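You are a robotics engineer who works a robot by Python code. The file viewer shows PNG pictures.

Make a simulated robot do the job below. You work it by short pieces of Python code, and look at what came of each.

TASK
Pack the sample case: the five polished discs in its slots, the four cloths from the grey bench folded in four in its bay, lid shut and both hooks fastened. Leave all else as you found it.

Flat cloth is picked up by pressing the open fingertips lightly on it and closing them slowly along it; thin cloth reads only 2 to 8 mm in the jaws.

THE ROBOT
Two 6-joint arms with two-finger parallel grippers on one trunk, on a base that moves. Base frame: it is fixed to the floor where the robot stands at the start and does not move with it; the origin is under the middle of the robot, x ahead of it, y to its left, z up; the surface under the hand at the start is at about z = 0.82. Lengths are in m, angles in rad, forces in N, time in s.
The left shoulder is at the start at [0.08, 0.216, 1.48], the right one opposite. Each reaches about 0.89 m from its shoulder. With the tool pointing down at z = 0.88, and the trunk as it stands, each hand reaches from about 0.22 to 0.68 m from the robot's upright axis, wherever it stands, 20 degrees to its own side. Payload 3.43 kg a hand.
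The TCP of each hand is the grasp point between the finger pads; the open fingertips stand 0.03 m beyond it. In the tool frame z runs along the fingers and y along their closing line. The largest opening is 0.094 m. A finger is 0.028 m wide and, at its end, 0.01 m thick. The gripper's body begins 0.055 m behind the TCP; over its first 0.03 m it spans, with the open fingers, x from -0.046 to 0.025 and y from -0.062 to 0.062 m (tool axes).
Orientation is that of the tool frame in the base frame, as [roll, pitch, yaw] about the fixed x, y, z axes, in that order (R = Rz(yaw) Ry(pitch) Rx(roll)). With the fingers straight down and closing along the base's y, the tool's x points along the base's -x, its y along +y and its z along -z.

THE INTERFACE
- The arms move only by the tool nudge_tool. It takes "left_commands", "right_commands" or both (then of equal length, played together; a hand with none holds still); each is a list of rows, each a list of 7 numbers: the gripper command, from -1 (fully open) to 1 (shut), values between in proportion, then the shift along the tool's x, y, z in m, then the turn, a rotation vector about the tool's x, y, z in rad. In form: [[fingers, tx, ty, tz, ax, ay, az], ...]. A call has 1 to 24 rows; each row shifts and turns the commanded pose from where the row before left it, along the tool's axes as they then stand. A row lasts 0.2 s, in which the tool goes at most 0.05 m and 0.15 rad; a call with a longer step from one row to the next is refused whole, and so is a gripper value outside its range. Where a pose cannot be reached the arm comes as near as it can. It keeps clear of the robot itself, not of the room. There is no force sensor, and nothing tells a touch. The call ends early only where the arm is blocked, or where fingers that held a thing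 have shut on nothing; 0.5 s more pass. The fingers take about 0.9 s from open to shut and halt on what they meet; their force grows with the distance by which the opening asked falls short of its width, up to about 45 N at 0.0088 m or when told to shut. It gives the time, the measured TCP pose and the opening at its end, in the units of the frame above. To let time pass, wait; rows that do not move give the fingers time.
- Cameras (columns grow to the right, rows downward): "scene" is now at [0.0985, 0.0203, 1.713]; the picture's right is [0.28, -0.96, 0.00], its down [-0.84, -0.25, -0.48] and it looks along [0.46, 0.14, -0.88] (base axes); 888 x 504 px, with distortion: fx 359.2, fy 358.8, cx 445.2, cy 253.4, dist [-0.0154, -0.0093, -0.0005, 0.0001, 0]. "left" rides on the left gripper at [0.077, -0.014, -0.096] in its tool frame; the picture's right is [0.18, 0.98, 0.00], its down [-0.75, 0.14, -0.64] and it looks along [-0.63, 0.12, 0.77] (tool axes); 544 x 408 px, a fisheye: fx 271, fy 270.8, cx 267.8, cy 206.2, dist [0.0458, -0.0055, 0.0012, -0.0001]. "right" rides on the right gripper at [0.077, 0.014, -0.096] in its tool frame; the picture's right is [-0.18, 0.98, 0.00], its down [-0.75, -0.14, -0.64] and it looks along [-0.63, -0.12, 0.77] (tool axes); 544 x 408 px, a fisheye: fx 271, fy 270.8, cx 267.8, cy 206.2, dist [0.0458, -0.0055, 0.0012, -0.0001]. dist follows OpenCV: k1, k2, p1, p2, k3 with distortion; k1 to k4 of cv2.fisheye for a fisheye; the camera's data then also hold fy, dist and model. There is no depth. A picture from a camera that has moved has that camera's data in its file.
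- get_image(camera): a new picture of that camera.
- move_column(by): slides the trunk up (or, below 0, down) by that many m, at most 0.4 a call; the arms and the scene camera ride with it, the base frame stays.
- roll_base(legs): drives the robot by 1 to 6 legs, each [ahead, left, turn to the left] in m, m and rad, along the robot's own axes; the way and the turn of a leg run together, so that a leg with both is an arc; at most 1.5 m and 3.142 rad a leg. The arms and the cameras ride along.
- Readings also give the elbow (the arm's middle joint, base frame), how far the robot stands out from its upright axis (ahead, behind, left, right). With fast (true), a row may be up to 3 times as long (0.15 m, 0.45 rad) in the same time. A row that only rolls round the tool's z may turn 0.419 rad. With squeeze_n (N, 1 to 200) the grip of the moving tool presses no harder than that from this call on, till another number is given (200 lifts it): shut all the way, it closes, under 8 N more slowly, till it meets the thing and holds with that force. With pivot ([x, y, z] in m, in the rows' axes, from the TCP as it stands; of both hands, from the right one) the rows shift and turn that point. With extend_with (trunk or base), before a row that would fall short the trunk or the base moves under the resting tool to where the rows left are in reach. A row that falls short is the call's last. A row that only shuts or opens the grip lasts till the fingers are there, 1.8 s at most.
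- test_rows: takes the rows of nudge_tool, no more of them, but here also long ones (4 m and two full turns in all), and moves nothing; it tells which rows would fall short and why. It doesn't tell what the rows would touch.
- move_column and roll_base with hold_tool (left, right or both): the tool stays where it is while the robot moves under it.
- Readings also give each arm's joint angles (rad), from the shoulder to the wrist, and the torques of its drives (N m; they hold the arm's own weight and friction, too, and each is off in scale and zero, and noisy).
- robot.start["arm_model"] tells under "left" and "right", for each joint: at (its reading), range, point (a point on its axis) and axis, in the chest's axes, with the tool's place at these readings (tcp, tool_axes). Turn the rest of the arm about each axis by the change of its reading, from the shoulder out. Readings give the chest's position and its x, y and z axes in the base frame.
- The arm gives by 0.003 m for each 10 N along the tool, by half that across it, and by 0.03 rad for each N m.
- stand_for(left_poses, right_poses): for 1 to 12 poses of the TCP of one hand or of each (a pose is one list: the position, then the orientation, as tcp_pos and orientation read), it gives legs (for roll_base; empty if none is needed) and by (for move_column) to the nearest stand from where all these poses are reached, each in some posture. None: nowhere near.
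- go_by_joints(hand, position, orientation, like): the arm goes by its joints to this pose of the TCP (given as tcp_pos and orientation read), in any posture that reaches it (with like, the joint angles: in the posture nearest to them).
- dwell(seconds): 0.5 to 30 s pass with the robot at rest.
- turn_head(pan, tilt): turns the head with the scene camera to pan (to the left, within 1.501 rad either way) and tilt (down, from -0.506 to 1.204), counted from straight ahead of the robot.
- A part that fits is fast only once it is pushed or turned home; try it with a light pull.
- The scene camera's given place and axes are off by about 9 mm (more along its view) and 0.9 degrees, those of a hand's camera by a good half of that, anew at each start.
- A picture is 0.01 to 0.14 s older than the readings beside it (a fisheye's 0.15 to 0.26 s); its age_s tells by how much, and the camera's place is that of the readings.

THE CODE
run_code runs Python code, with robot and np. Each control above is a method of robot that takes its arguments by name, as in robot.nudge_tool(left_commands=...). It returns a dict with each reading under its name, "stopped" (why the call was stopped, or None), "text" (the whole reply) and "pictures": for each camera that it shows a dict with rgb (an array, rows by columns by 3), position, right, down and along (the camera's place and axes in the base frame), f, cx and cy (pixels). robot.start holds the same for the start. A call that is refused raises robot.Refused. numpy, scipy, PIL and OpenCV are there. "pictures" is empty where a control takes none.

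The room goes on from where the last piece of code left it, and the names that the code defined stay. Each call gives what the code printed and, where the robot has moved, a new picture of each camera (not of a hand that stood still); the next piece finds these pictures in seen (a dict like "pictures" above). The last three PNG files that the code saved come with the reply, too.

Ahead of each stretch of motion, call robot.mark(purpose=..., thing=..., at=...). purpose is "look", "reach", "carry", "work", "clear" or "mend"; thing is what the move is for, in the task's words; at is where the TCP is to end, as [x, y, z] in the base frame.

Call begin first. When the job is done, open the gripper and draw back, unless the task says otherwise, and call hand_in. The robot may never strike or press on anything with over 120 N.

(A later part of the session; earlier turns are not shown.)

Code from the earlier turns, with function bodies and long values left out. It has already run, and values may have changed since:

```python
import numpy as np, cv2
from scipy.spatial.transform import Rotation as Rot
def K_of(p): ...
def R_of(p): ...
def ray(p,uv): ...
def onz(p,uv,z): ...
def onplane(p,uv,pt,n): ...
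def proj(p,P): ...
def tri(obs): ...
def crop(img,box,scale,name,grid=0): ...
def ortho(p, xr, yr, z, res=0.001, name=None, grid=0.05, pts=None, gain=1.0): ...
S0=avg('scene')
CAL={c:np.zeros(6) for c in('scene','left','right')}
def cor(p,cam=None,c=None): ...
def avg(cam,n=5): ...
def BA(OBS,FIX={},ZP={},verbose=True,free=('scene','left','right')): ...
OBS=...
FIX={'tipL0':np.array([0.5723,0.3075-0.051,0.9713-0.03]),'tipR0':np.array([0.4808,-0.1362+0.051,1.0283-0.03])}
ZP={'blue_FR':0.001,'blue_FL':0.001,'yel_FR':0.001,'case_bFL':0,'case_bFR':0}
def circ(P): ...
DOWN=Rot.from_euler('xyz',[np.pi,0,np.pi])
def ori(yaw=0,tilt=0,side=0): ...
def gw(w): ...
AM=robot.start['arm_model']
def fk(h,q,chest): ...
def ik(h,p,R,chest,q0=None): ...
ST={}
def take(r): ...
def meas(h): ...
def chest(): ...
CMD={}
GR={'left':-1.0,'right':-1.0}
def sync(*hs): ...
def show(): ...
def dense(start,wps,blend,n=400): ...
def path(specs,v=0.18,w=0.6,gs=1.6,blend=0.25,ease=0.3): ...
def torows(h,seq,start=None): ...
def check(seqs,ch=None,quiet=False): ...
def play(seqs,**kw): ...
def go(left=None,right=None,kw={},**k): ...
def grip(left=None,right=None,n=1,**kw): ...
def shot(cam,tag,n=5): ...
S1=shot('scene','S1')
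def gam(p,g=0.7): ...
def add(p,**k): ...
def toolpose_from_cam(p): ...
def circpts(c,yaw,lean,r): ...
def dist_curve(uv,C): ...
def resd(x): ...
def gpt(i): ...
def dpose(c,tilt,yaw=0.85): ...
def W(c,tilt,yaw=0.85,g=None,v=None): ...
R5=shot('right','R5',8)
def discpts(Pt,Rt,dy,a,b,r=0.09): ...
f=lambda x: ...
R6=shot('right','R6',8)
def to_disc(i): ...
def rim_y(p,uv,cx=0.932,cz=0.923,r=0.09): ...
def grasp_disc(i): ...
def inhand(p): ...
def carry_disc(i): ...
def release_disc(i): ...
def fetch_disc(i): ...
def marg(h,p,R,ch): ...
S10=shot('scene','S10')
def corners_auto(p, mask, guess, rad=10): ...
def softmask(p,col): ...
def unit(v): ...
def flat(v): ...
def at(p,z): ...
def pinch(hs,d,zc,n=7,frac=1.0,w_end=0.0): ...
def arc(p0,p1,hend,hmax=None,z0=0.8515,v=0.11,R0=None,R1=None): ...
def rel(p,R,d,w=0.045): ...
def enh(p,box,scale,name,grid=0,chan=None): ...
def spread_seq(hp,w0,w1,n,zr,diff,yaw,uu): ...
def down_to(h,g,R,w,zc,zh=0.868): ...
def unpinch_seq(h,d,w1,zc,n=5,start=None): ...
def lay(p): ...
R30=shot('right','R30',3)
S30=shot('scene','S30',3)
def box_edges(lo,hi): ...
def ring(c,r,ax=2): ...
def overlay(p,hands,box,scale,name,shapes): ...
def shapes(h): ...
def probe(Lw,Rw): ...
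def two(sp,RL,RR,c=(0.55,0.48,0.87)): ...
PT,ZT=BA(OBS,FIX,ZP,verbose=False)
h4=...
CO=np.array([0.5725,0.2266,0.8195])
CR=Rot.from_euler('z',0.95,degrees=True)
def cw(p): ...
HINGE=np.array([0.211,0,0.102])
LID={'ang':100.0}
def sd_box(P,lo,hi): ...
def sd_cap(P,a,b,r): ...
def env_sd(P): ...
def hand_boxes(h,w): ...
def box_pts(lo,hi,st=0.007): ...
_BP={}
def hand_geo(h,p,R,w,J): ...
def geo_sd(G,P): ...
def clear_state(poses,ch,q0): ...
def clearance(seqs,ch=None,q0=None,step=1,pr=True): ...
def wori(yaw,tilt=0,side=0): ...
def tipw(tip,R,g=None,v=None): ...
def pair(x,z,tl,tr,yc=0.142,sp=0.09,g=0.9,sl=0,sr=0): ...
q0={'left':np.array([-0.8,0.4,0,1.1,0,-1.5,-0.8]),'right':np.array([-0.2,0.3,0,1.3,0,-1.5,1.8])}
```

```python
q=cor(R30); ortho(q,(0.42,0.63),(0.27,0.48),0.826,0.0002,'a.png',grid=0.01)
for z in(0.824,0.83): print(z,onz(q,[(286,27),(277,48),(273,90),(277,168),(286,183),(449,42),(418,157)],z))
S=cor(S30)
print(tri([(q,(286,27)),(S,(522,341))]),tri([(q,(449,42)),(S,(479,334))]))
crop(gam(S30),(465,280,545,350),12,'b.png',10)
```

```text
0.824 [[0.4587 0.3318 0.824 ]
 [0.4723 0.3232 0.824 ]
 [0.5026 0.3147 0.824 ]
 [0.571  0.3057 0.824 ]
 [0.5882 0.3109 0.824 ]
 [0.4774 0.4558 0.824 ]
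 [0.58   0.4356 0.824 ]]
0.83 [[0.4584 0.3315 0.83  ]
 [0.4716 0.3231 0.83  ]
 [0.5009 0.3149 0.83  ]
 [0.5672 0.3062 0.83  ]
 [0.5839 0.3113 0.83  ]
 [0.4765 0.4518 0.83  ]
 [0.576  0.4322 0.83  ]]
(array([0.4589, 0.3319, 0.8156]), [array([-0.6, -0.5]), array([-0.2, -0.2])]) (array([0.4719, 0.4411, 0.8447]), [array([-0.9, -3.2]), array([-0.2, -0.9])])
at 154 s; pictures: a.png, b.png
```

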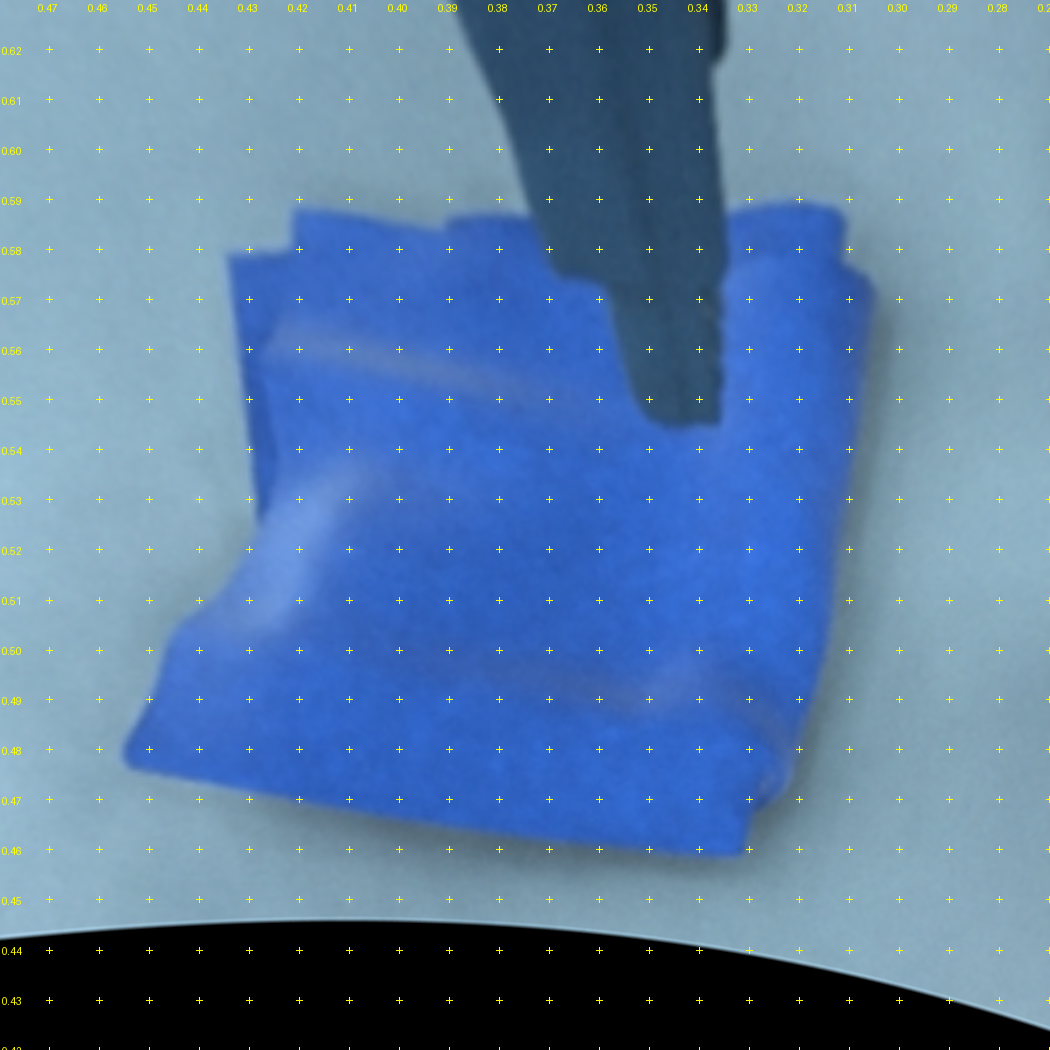

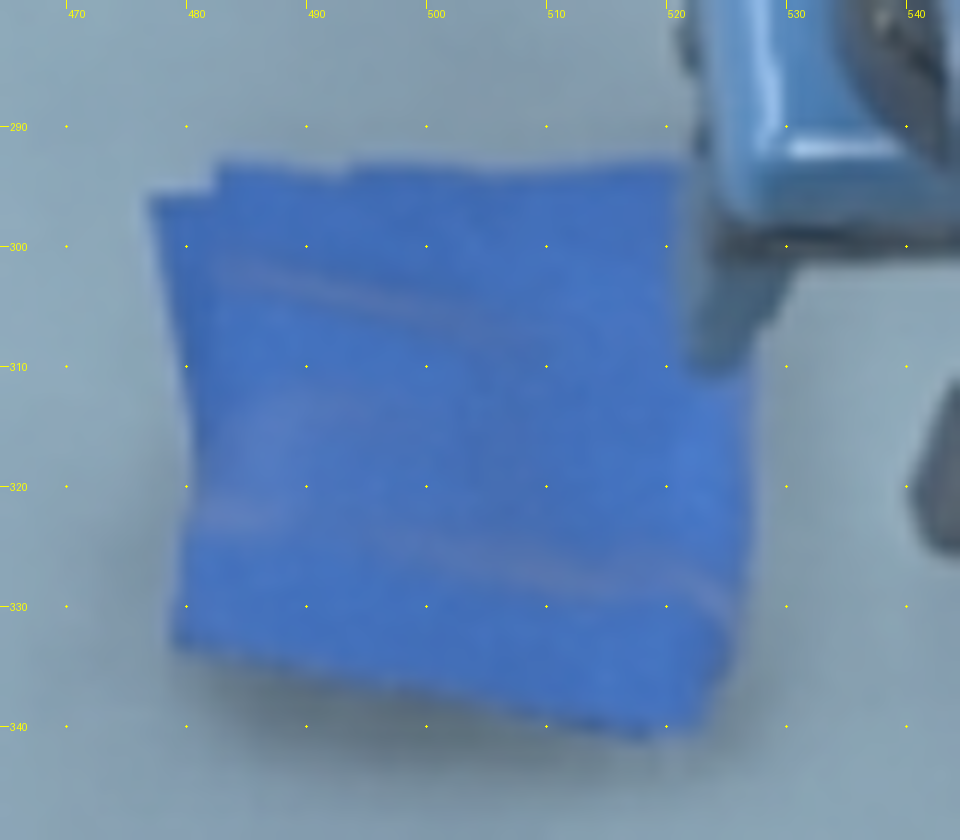

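```python
def pairw(c,psi,lean=(0,0),stag=(0,0),sp=0.09,g=None,v=None,dz=(0,0),dx=(0,0)):
    """pair frame: x from the left hand to the right hand, y = closing line. c: centre of the fingertips"""
    Z=Rot.from_euler('z',psi,degrees=True); out=[]
    for k,sg in((0,-1),(1,1)):
        R=Z*Rot.from_euler('x',stag[k],degrees=True)*Rot.from_euler('y',-lean[k],degrees=True)*DOWN
        out.append(tipw(np.array(c)+Z.apply([sg*sp/2,dx[k],dz[k]]),R,g,v))
    return out
def split(ws): return {'left':[w[0] for w in ws],'right':[w[1] for w in ws]}
class Pretend:
    def __init__(s,pose): s.pose=pose
    def __enter__(s):
        s.c=dict(CMD);s.g=dict(GR)
        for h,w in s.pose.items(): CMD[h]=(w[0],w[1]); GR[h]=w[2]
    def __exit__(s,*a): CMD.update(s.c);GR.update(s.g)
CH=[0.17,0.22,1.48,0]
q0={'left':np.array([-0.5,-0.2,0,1.9,0,-1.3,0.5]),'right':np.array([-0.7,0.3,0,1.2,0,-1.5,0.7])}
LEAN=(20,-6)
for lean in((15,-5),(20,-5),(25,-5),(20,-10)):
    w=pairw([0.53,0.345,0.828],-8,lean,g=gw(0.04),sp=0.09); print(lean,end=' '); clearance({'left':[w[0][:3]],'right':[w[1][:3]]},CH,q0)
q1={'left':np.array([-0.6,0.4,0,1.1,0,-1.5,-0.8]),'right':np.array([-0.2,0.3,0,1.3,0,-1.5,1.8])}
for st,sp,g in(((14,-12),0.09,0.9),((14,-16),0.092,0.9),((10,-20),0.092,0.9),((12,-20),0.094,0.9),((12,-20),0.094,gw(0.02)),((12,-20),0.094,gw(0.04))):
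    w=pairw([0.655,0.142,0.855],-89,stag=st,g=g,sp=sp); print(st,end=' '); clearance({'left':[w[0][:3]],'right':[w[1][:3]]},CH,q1)
for st in((26,-6),(32,0),(20,-12)):
    w=pairw([0.75,0.143,0.925],-89,stag=st,g=0.9,sp=0.094); print(st,end=' '); clearance({'left':[w[0][:3]],'right':[w[1][:3]]},CH,q1)
```

```text
(15, -5) n=1 left:joint 0.701 J3@0; left:env 0.090 body-hookL@0; left:table 0.028 finA@0; right:joint 0.578 J5@0; right:env 0.048 body-hookL@0; right:trunk 0.056 fore@0; hands -0.007 l.plug-r.cam@0
(20, -5) n=1 left:joint 0.675 J1@0; left:env 0.096 body-hookL@0; left:table 0.026 finA@0; right:joint 0.578 J5@0; right:env 0.048 body-hookL@0; right:trunk 0.056 fore@0; hands -0.000 r.cam-l.plug@0
(25, -5) n=1 left:joint 0.634 J1@0; left:env 0.100 finB-hookL@0; left:table 0.024 finB@0; right:joint 0.578 J5@0; right:env 0.048 body-hookL@0; right:trunk 0.056 fore@0; hands 0.010 r.cam-l.plug@0
(20, -10) n=1 left:joint 0.675 J1@0; left:env 0.096 body-hookL@0; left:table 0.026 finA@0; right:joint 0.561 J5@0; right:env 0.048 body-hookL@0; right:table 0.029 finA@0; hands 0.013 r.cam-l.plug@0
(14, -12) n=1 left:joint 0.674 J5@0; left:env 0.006 body-front@0; left:trunk 0.060 fore@0; right:joint 0.316 J5@0; right:env 0.013 plug-discs@0; hands 0.002 r.cam-l.body@0
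(14, -16) n=1 left:joint 0.674 J5@0; left:env 0.006 body-front@0; left:trunk 0.060 fore@0; right:joint 0.289 J5@0; right:env 0.012 plug-discs@0; hands 0.009 r.cam-l.body@0
(10, -20) n=1 left:joint 0.624 J5@0; left:env 0.012 body-leftwall@0; right:joint 0.273 J5@0; right:env 0.012 plug-discs@0; hands 0.009 r.cam-l.body@0
(12, -20) n=1 left:joint 0.648 J5@0; left:env 0.010 body-leftwall@0; right:joint 0.272 J5@0; right:env 0.011 plug-discs@0; hands 0.013 r.cam-l.body@0
(12, -20) n=1 left:joint 0.648 J5@0; left:env 0.010 body-leftwall@0; right:joint 0.272 J5@0; right:env 0.011 plug-discs@0; hands 0.013 r.cam-l.body@0
(12, -20) n=1 left:joint 0.648 J5@0; left:env 0.010 body-leftwall@0; right:joint 0.272 J5@0; right:env 0.011 plug-discs@0; hands 0.013 r.cam-l.body@0
(26, -6) n=1 left:joint 0.734 J5@0; left:env 0.012 tipA-back@0; right:joint 0.303 J5@0; right:env 0.009 tipA-back@0; hands 0.013 r.cam-l.body@0
(32, 0) n=1 left:joint 0.825 J5@0; left:env 0.013 tipA-back@0; right:joint 0.350 J5@0; right:env 0.009 tipA-back@0; hands 0.013 r.cam-l.body@0
(20, -12) n=1 left:joint 0.651 J5@0; left:env 0.011 tipA-back@0; right:joint 0.282 J5@0; right:env -0.010 flange-lid@0; hands 0.013 r.cam-l.body@0
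at 154 s; pictures: none, as the robot has not moved
```

```python
LEAN=(24,-8); PSI=-8
Zp=Rot.from_euler('z',PSI,degrees=True); ain=Zp.apply([0,1,0])
cp=np.array([0.5255,0.3155,0])+ain*0.030
dB=np.array([0.17-0.108,0.22-0.512,0])
c1=at(cp,0.885)-dB
wa=pairw(c1+[0,0,0.01],PSI,LEAN,g=gw(0.04),sp=0.10); wb=pairw(c1,PSI,LEAN,g=gw(0.04),sp=0.096)
s=path({'left':[tipw([0.425,0.71,0.905],wori(-45,14),gw(0.04)),wa[0],wb[0]],'right':[tipw([0.545,0.46,0.905],ori(-4,-4),gw(0.04)),wa[1],wb[1]]},w=0.7,v=0.2)
W_,_=clearance(s)
print(robot.test_rows(**{h+'_commands':torows(h,q) for h,q in s.items()})['text'])
```

```text
n=13 left:joint 0.230 J5@0; left:env 0.209 finA-tray@0; right:joint 0.221 J5@5; right:env 0.038 finB-hookL@0; right:trunk 0.058 fore@12; hands 0.021 r.cam-l.plug@12
every row is in reach
at 154 s; pictures: scene
```

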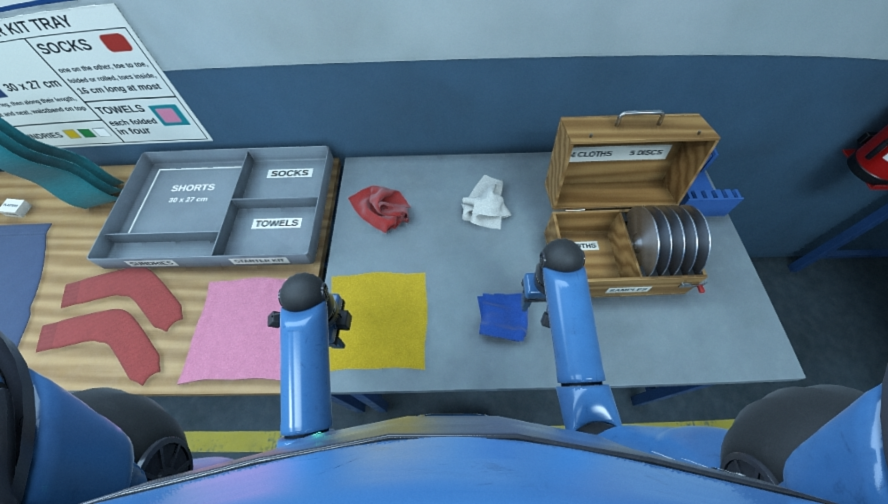

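```python
def roll_to(x,y,hd=0.0,**k):
    bx,by,bh=ST['robot x, y, heading']; d=Rot.from_euler('z',-bh).apply([x-bx,y-by,0])
    r=take(robot.roll_base(legs=[[float(d[0]),float(d[1]),float(hd-bh)]],**k))
    if r['stopped']: print('STOPPED',r['text'])
    return r
robot.mark(purpose='reach',thing='blue cloth, both ends of its crease',at=list(at(cp,0.915)))
play(s)
roll_to(0.17,0.22)
take(robot.turn_head(pan=0.05,tilt=1.1)); sync(); show()
L31=shot('left','L31',3);R31=shot('right','R31',3);S31=shot('scene','S31',3)
```

```text
left tcp [0.47   0.3534 0.9129] err mm [0. 0. 0.] rot [0. 0. 0.] w 0.039 q [-0.461, -0.557, 0.0, 2.079, -0.148, -1.131, 0.365] tq [0.28, -0.77, 0.24, 7.86, -0.13, 0.53, -0.05]
right tcp [0.5815 0.3374 0.9146] err mm [0. 0. 0.] rot [0. 0. 0.] w 0.04 q [-0.744, 0.398, 0.0, 1.155, 0.106, -1.642, 0.876] tq [-0.41, 15.95, 0.67, 5.6, 0.09, -0.38, 0.14]
clock 161.1 base [0.1695, 0.2186, -0.004] chest [0.1678, 0.2187, 1.4803] stopped None
at 161 s; pictures: scene, right, left
```

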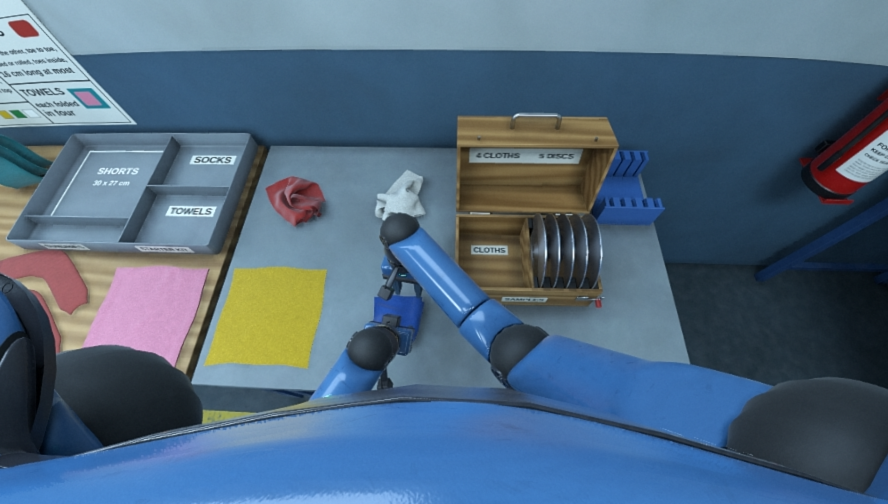

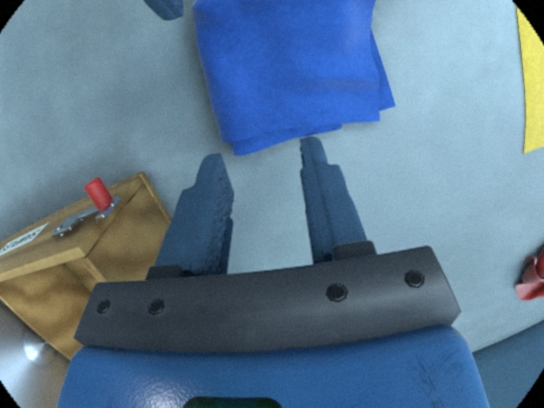

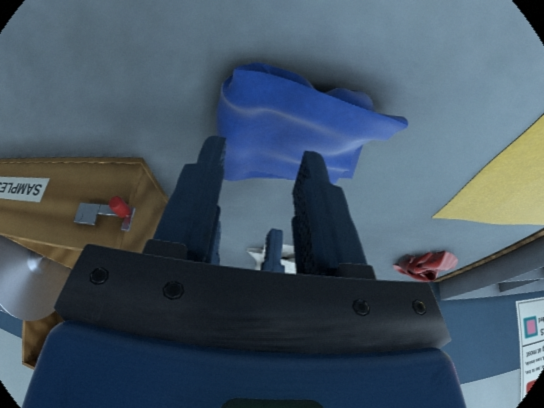

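```python
L31=shot('left','L31',12);R31=shot('right','R31',12)
crop(gam(L31,0.6),(200,40,430,200),6,'a.png',20)
crop(gam(R31,0.9),(170,0,420,180),5.5,'b.png',20)
print(tri([(cor(L31),(236,68)),(cor(R30),(286,27))]),tri([(cor(L31),(407,122)),(cor(R30),(449,42))]))
```

```text
(array([0.4585, 0.3321, 0.8316]), [array([-1. , -0.4]), array([1. , 0.2])]) (array([0.4739, 0.441 , 0.8466]), [array([-0.3, -0.2]), array([0.3, 0. ])])
at 161 s; pictures: a.png, b.png
```

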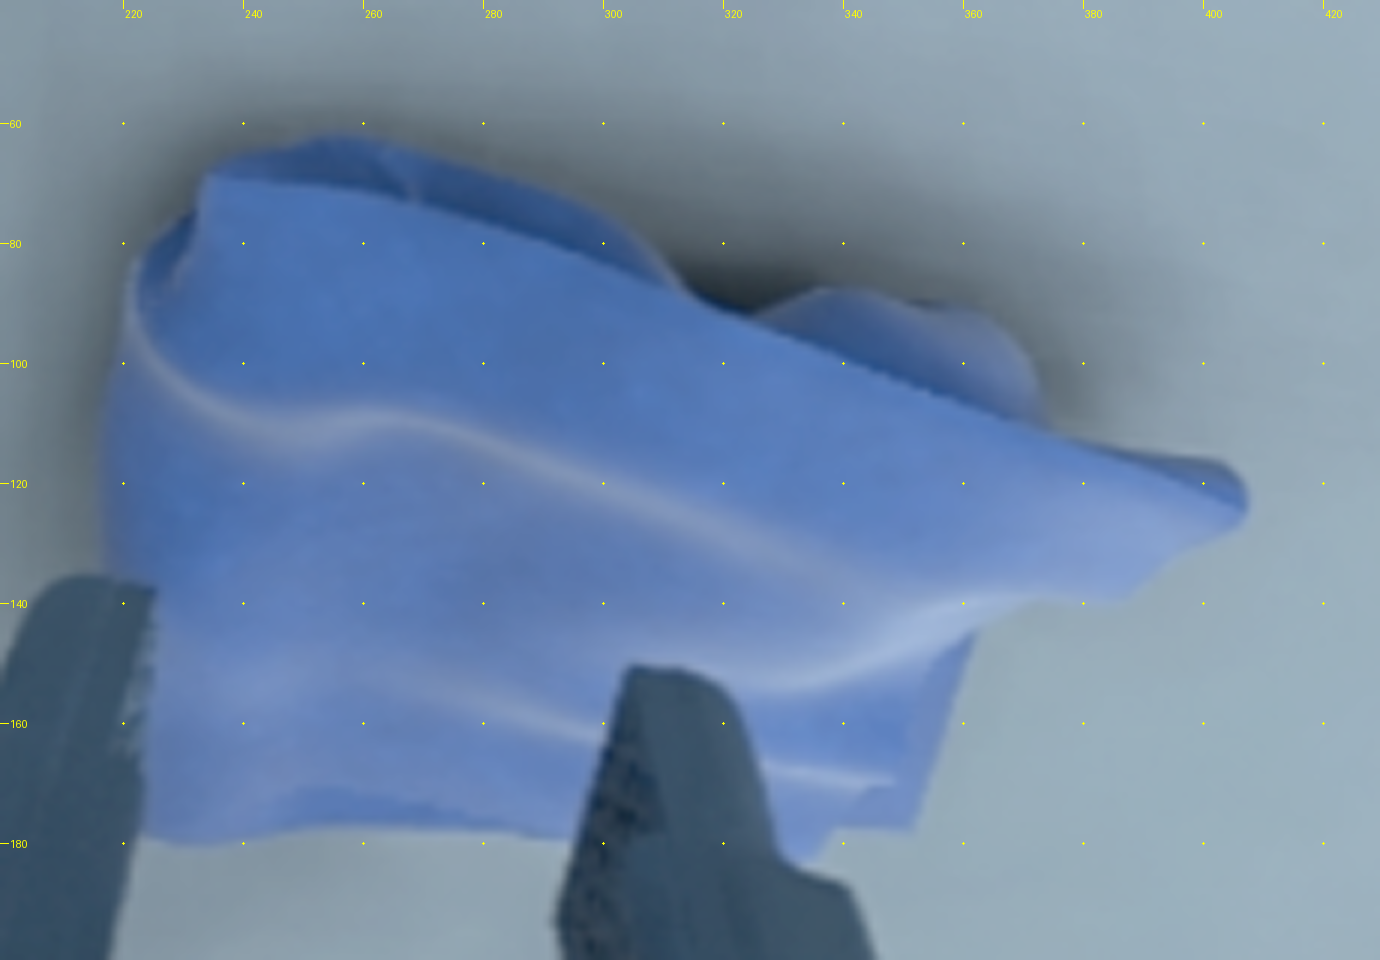

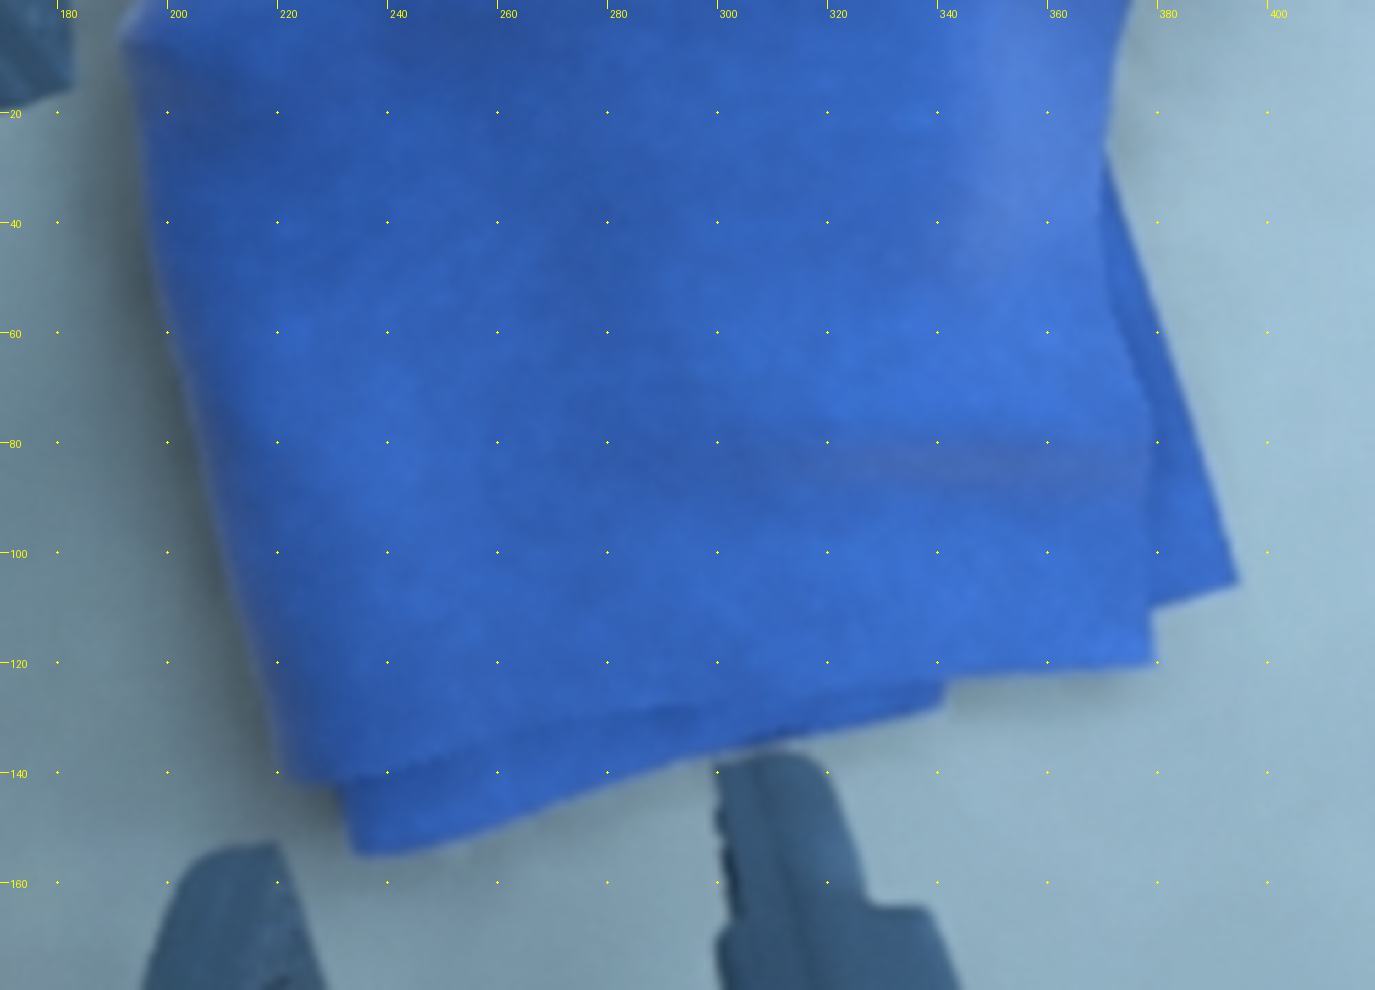

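```python
PSI=-10; LEAN=(30,-2); SP=0.092
Zp=Rot.from_euler('z',PSI,degrees=True); ain=Zp.apply([0,1,0])
cp=np.array([0.5265,0.3485,0])
def dzs(lean): return tuple(0.013*abs(np.sin(np.radians(l))) for l in lean)
g4=gw(0.04)
ws=[pairw(at(cp,0.85),PSI,LEAN,sp=SP+0.002,g=g4,dz=dzs(LEAN),v=0.1),pairw(at(cp,0.832),PSI,LEAN,sp=SP,dz=dzs(LEAN),v=0.05),pairw(at(cp,0.8222),PSI,LEAN,sp=SP,dz=dzs(LEAN),v=0.025)]
s=path(split(ws)); W_,_=clearance(s)
assert W_['hands'][0]>0.008
robot.mark(purpose='reach',thing='blue cloth, both ends of its crease',at=list(s['right'][-1][0]))
play(s); show()
L32=shot('left','L32',3);R32=shot('right','R32',3)
```

```text
n=7 left:joint 0.511 J3@0; left:env 0.099 tipB-hookL@0; left:table 0.022 finA@6; right:joint 0.398 J5@0; right:env 0.048 body-hookL@6; right:table 0.026 finA@6; right:trunk 0.053 fore@2; hands 0.010 r.cam-l.plug@4
left tcp [0.4665 0.3583 0.8575] err mm [ 0.1 -0.8  2.8] rot [-0.002 -0.005  0.001] w 0.039 q [-0.449, -0.574, 0.0, 1.869, -0.194, -0.792, 0.382] tq [0.38, -2.78, 0.22, 4.65, 0.19, 0.09, -0.14]
right tcp [0.5731 0.3403 0.8547] err mm [ 0.3 -0.   2.1] rot [-0.002  0.    -0.   ] w 0.04 q [-0.794, 0.387, 0.0, 0.983, 0.028, -1.393, 0.96] tq [-0.26, 13.37, 0.98, 4.43, 0.17, -0.01, 0.11]
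clock 162.7 base [0.1695, 0.2185, -0.004] chest [0.1667, 0.218, 1.4805] stopped None
at 163 s; pictures: scene, right, left
```

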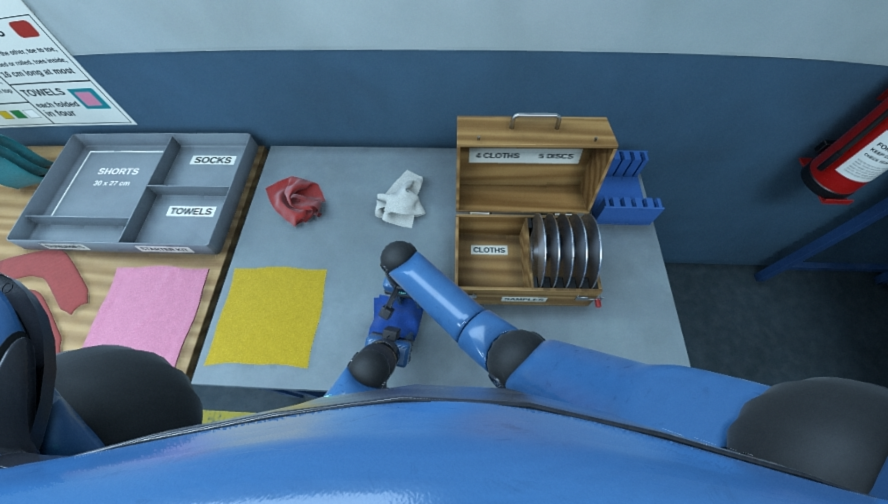

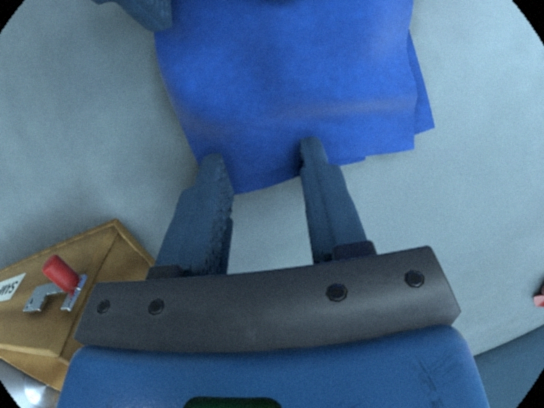

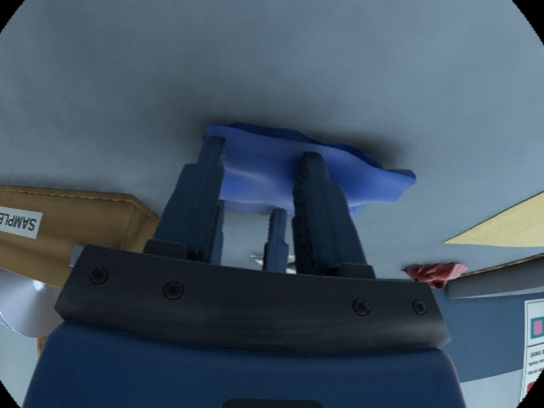

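```python
def pinch2(hs,n=7,d=None,frac=1.0,dz=0.0):
    s={}
    for h in hs:
        p,R=CMD[h]; w0=(1-GR[h])*0.047; seq=[]; dd=np.zeros(3) if d is None else (d[h] if isinstance(d,dict) else d)
        for i in range(1,n+1):
            w=w0*(1-i/n); seq.append((p+dd*(w0-max(w,0.003))/2*frac+[0,0,dz],R,gw(w)))
        seq.append(seq[-1]); s[h]=seq
    return play(s)
pinch2(['left','right'],6); show()
L33=shot('left','L33',1);R33=shot('right','R33',1)
crop(gam(L33,0.7),(150,60,430,260),4,'a.png',20)
if min(ST['left_width'],ST['right_width'])>0.003:
    ws=[pairw(at(cp+ain*0.005,0.85),PSI,LEAN,sp=SP,dz=dzs(LEAN),v=0.07),pairw(at(cp+ain*0.03,0.945),PSI-8,(26,-4),(12,2),sp=SP+0.001,v=0.11)]
    s=path(split(ws)); W_,_=clearance(s); assert W_['hands'][0]>0.007
    robot.mark(purpose='carry',thing='blue cloth',at=[0.66,0.095,0.885]); play(s); show()
    L34=shot('left','L34',1);R34=shot('right','R34',1);S34=shot('scene','S34',1)
    crop(gam(L34,0.7),(130,0,430,260),4,'b.png',20); crop(gam(R34,0.8),(130,0,430,260),4,'c.png',20)
```

```text
left tcp [0.4669 0.3573 0.8578] err mm [ 0.5 -1.8  3.1] rot [-0.006 -0.007  0.001] w 0.0076 q [-0.452, -0.574, 0.0, 1.871, -0.194, -0.791, 0.386] tq [0.44, -3.71, 0.14, 3.76, -0.12, -0.3, -0.06]
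right tcp [0.5732 0.3399 0.8546] err mm [ 0.4 -0.4  2. ] rot [ 0.003 -0.003 -0.   ] w 0.0021 q [-0.794, 0.382, 0.0, 0.991, 0.03, -1.389, 0.958] tq [-0.34, 13.39, 0.79, 4.34, 0.15, -0.01, 0.12]
clock 170.3 base [0.1695, 0.2185, -0.004] chest [0.1667, 0.2178, 1.4803] stopped None
at 170 s; pictures: scene, right, left, a.png
```

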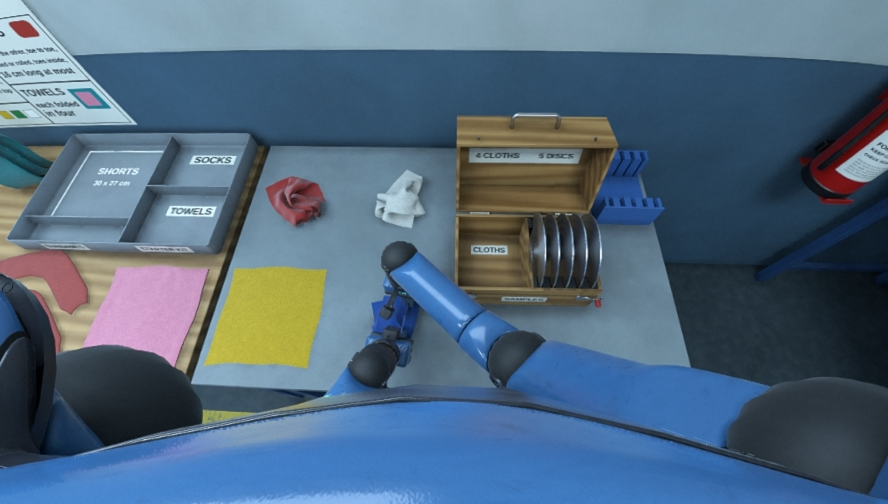

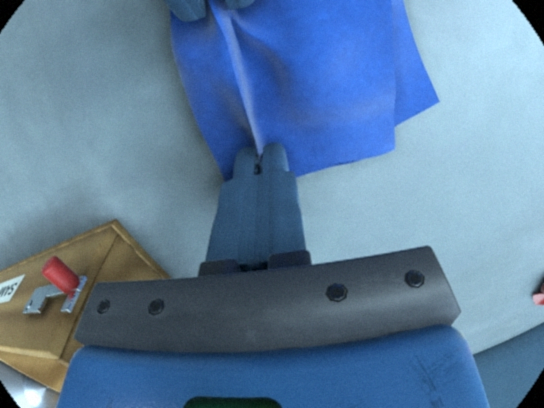

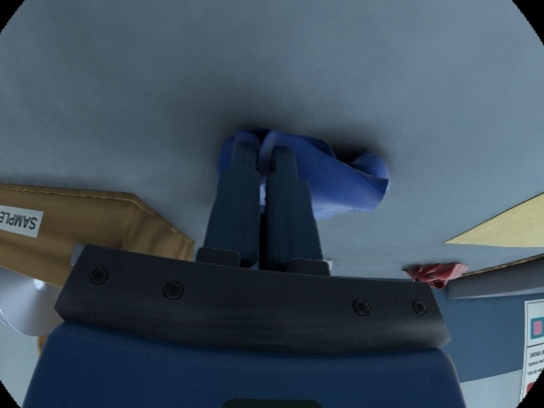

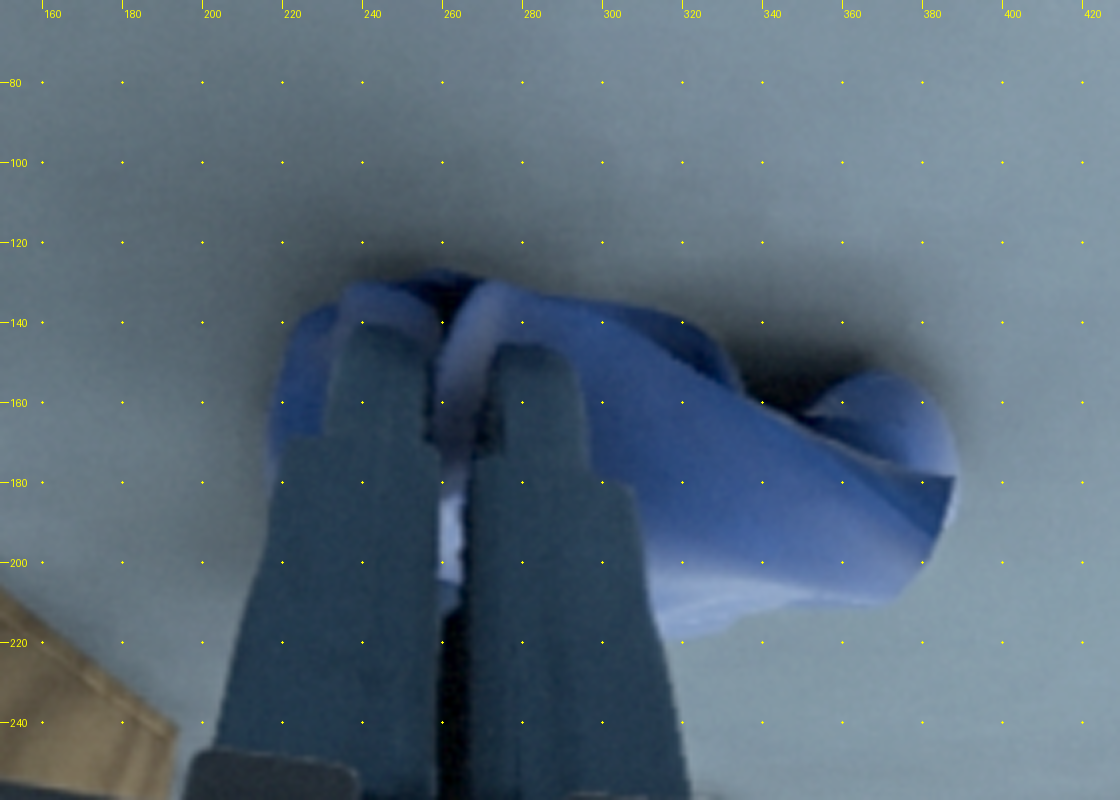

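```python
ws=[pairw(at(cp+ain*0.005,0.85),PSI,LEAN,sp=SP,dz=dzs(LEAN),v=0.07),pairw(at(cp+ain*0.015,0.885),PSI-2,(29,-3),(4,1),sp=SP+0.001,v=0.09)]
s=path(split(ws)); W_,_=clearance(s); assert W_['hands'][0]>0.007
robot.mark(purpose='carry',thing='blue cloth',at=[0.66,0.095,0.885]); play(s); show()
L34=shot('left','L34',1);R34=shot('right','R34',1);S34=shot('scene','S34',1)
crop(gam(L34,0.7),(130,0,430,260),4,'b.png',20); crop(gam(R34,0.8),(130,0,430,260),4,'c.png',20)
```

```text
n=6 left:joint 0.494 J3@5; left:env 0.119 body-hookL@0; left:table 0.027 finA@0; right:joint 0.424 J5@5; right:env 0.049 body-hookL@0; right:trunk 0.053 fore@2; hands 0.010 r.cam-l.plug@0
left tcp [0.4691 0.3742 0.9109] err mm [ 0.1  0.  -0.3] rot [-0.003  0.001  0.002] w 0.0033 q [-0.393, -0.62, 0.0, 2.073, -0.182, -0.972, 0.237] tq [-0.3, -1.21, 0.18, 7.54, -0.28, 0.68, -0.04]
right tcp [0.5758 0.3528 0.9154] err mm [-0.2  0.   0.4] rot [ 0.002 -0.002  0.001] w 0.0021 q [-0.799, 0.37, 0.0, 1.206, 0.052, -1.587, 1.004] tq [-0.17, 15.77, 0.91, 5.25, 0.08, -0.09, 0.1]
clock 171.9 base [0.1695, 0.2185, -0.004] chest [0.1676, 0.2183, 1.4803] stopped None
at 172 s; pictures: scene, right, left, b.png, c.png
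```

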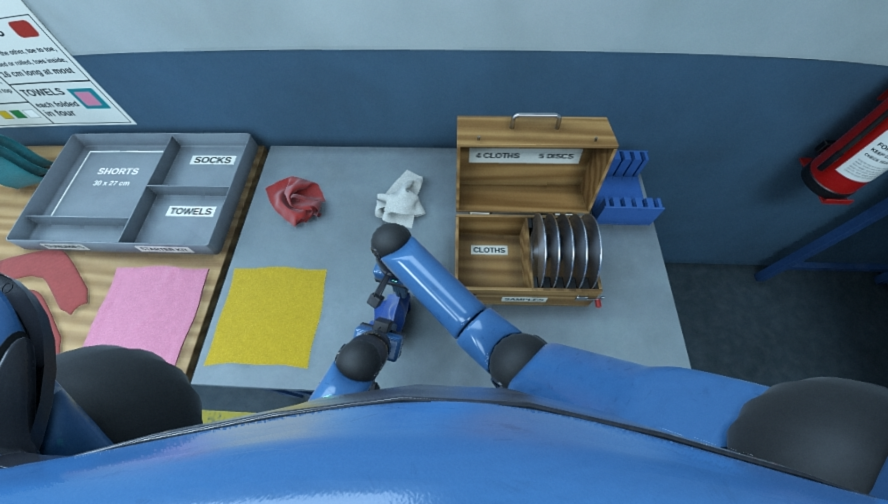

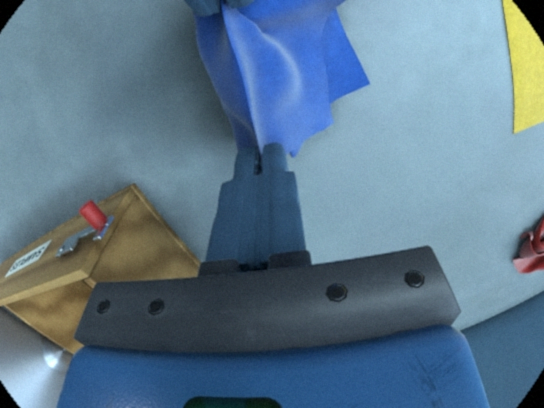

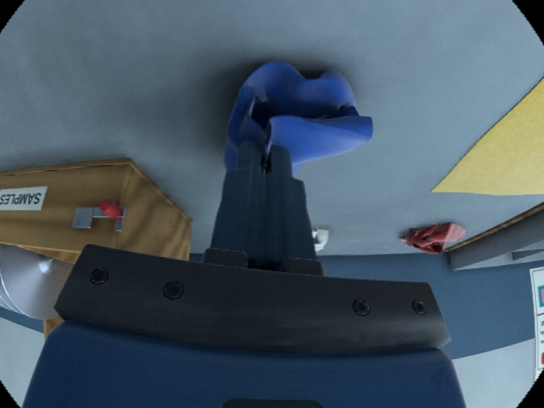

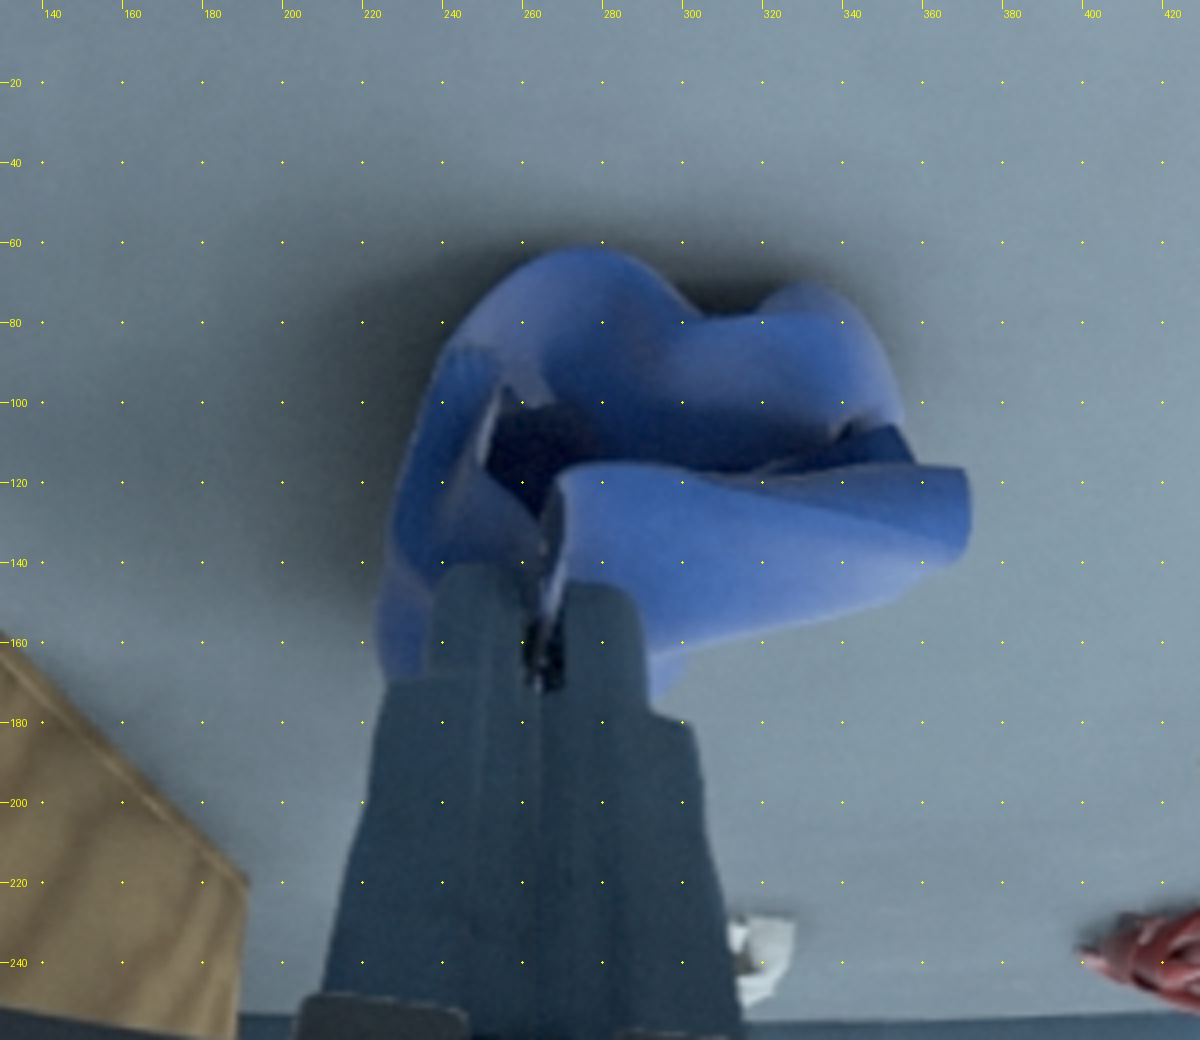

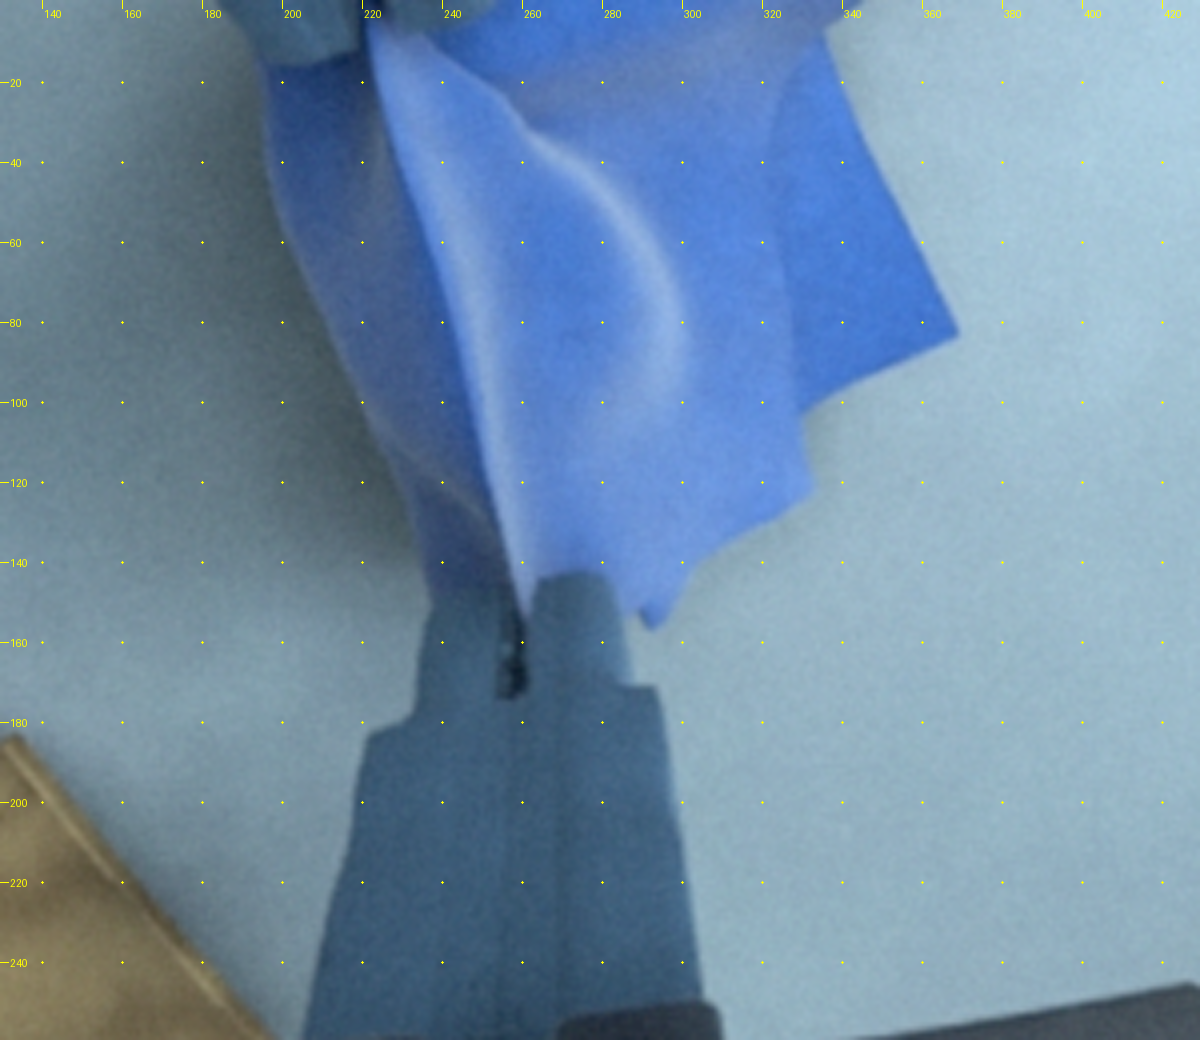

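```python
pl,Rl=CMD['left']; pr,Rr=CMD['right']; tl=pl+Rl.apply([0,0,0.03]); tr=pr+Rr.apply([0,0,0.03])
RLv=wori(-35,50,-30)
sp={'left':[tipw(tl,Rl,gw(0.03)),tipw(tl+[-0.03,0.02,0.03],Rl,gw(0.04)),tipw([0.45,0.50,0.93],wori(-20,38,-12)),tipw([0.46,0.56,0.94],RLv)],
    'right':[tipw(tr,Rr),tipw(tr+[0.01,0,0.025],Rr),tipw([0.61,0.37,1.02],wori(-8,10,12)),tipw([0.62,0.39,1.15],wori(-4,26,24))]}
s=path(sp,v=0.15); W_,_=clearance(s,step=2)
assert W_['hands'][0]>0.007 and W_['left:ik'][0]==1 and W_['right:ik'][0]==1
robot.mark(purpose='mend',thing='blue cloth, hung open',at=list(s['right'][-1][0])); play(s); show()
```

```text
n=13 left:joint 0.117 J5@12; left:env 0.126 tipB-hookL@2; left:trunk -0.050 fore@8; right:joint 0.269 J5@10; right:env 0.084 body-hookL@0; right:trunk 0.047 fore@12; hands 0.015 r.cam-l.plug@0
left tcp [0.4378 0.4298 0.9447] err mm [  -2.3 -145.2  -12. ] rot [0.099 0.408 0.534] w 0.0384 q [0.194, -0.78, 0.0, 2.217, 0.248, -0.911, -0.579] tq [0.34, -4.07, 0.16, 7.85, 0.23, 0.63, -0.09]
right tcp [0.5952 0.357  0.9894] err mm [ -12.8  -20.8 -185.2] rot [-0.283  0.424 -0.18 ] w 0.0021 q [-0.784, 0.344, 0.0, 1.473, 0.037, -1.707, 0.958] tq [-0.28, 15.12, 0.63, 6.33, 0.02, 0.04, 0.11]
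clock 174.9 base [0.1695, 0.2185, -0.004] chest [0.1679, 0.2191, 1.4803] stopped None
at 175 s; pictures: scene, right, left
```

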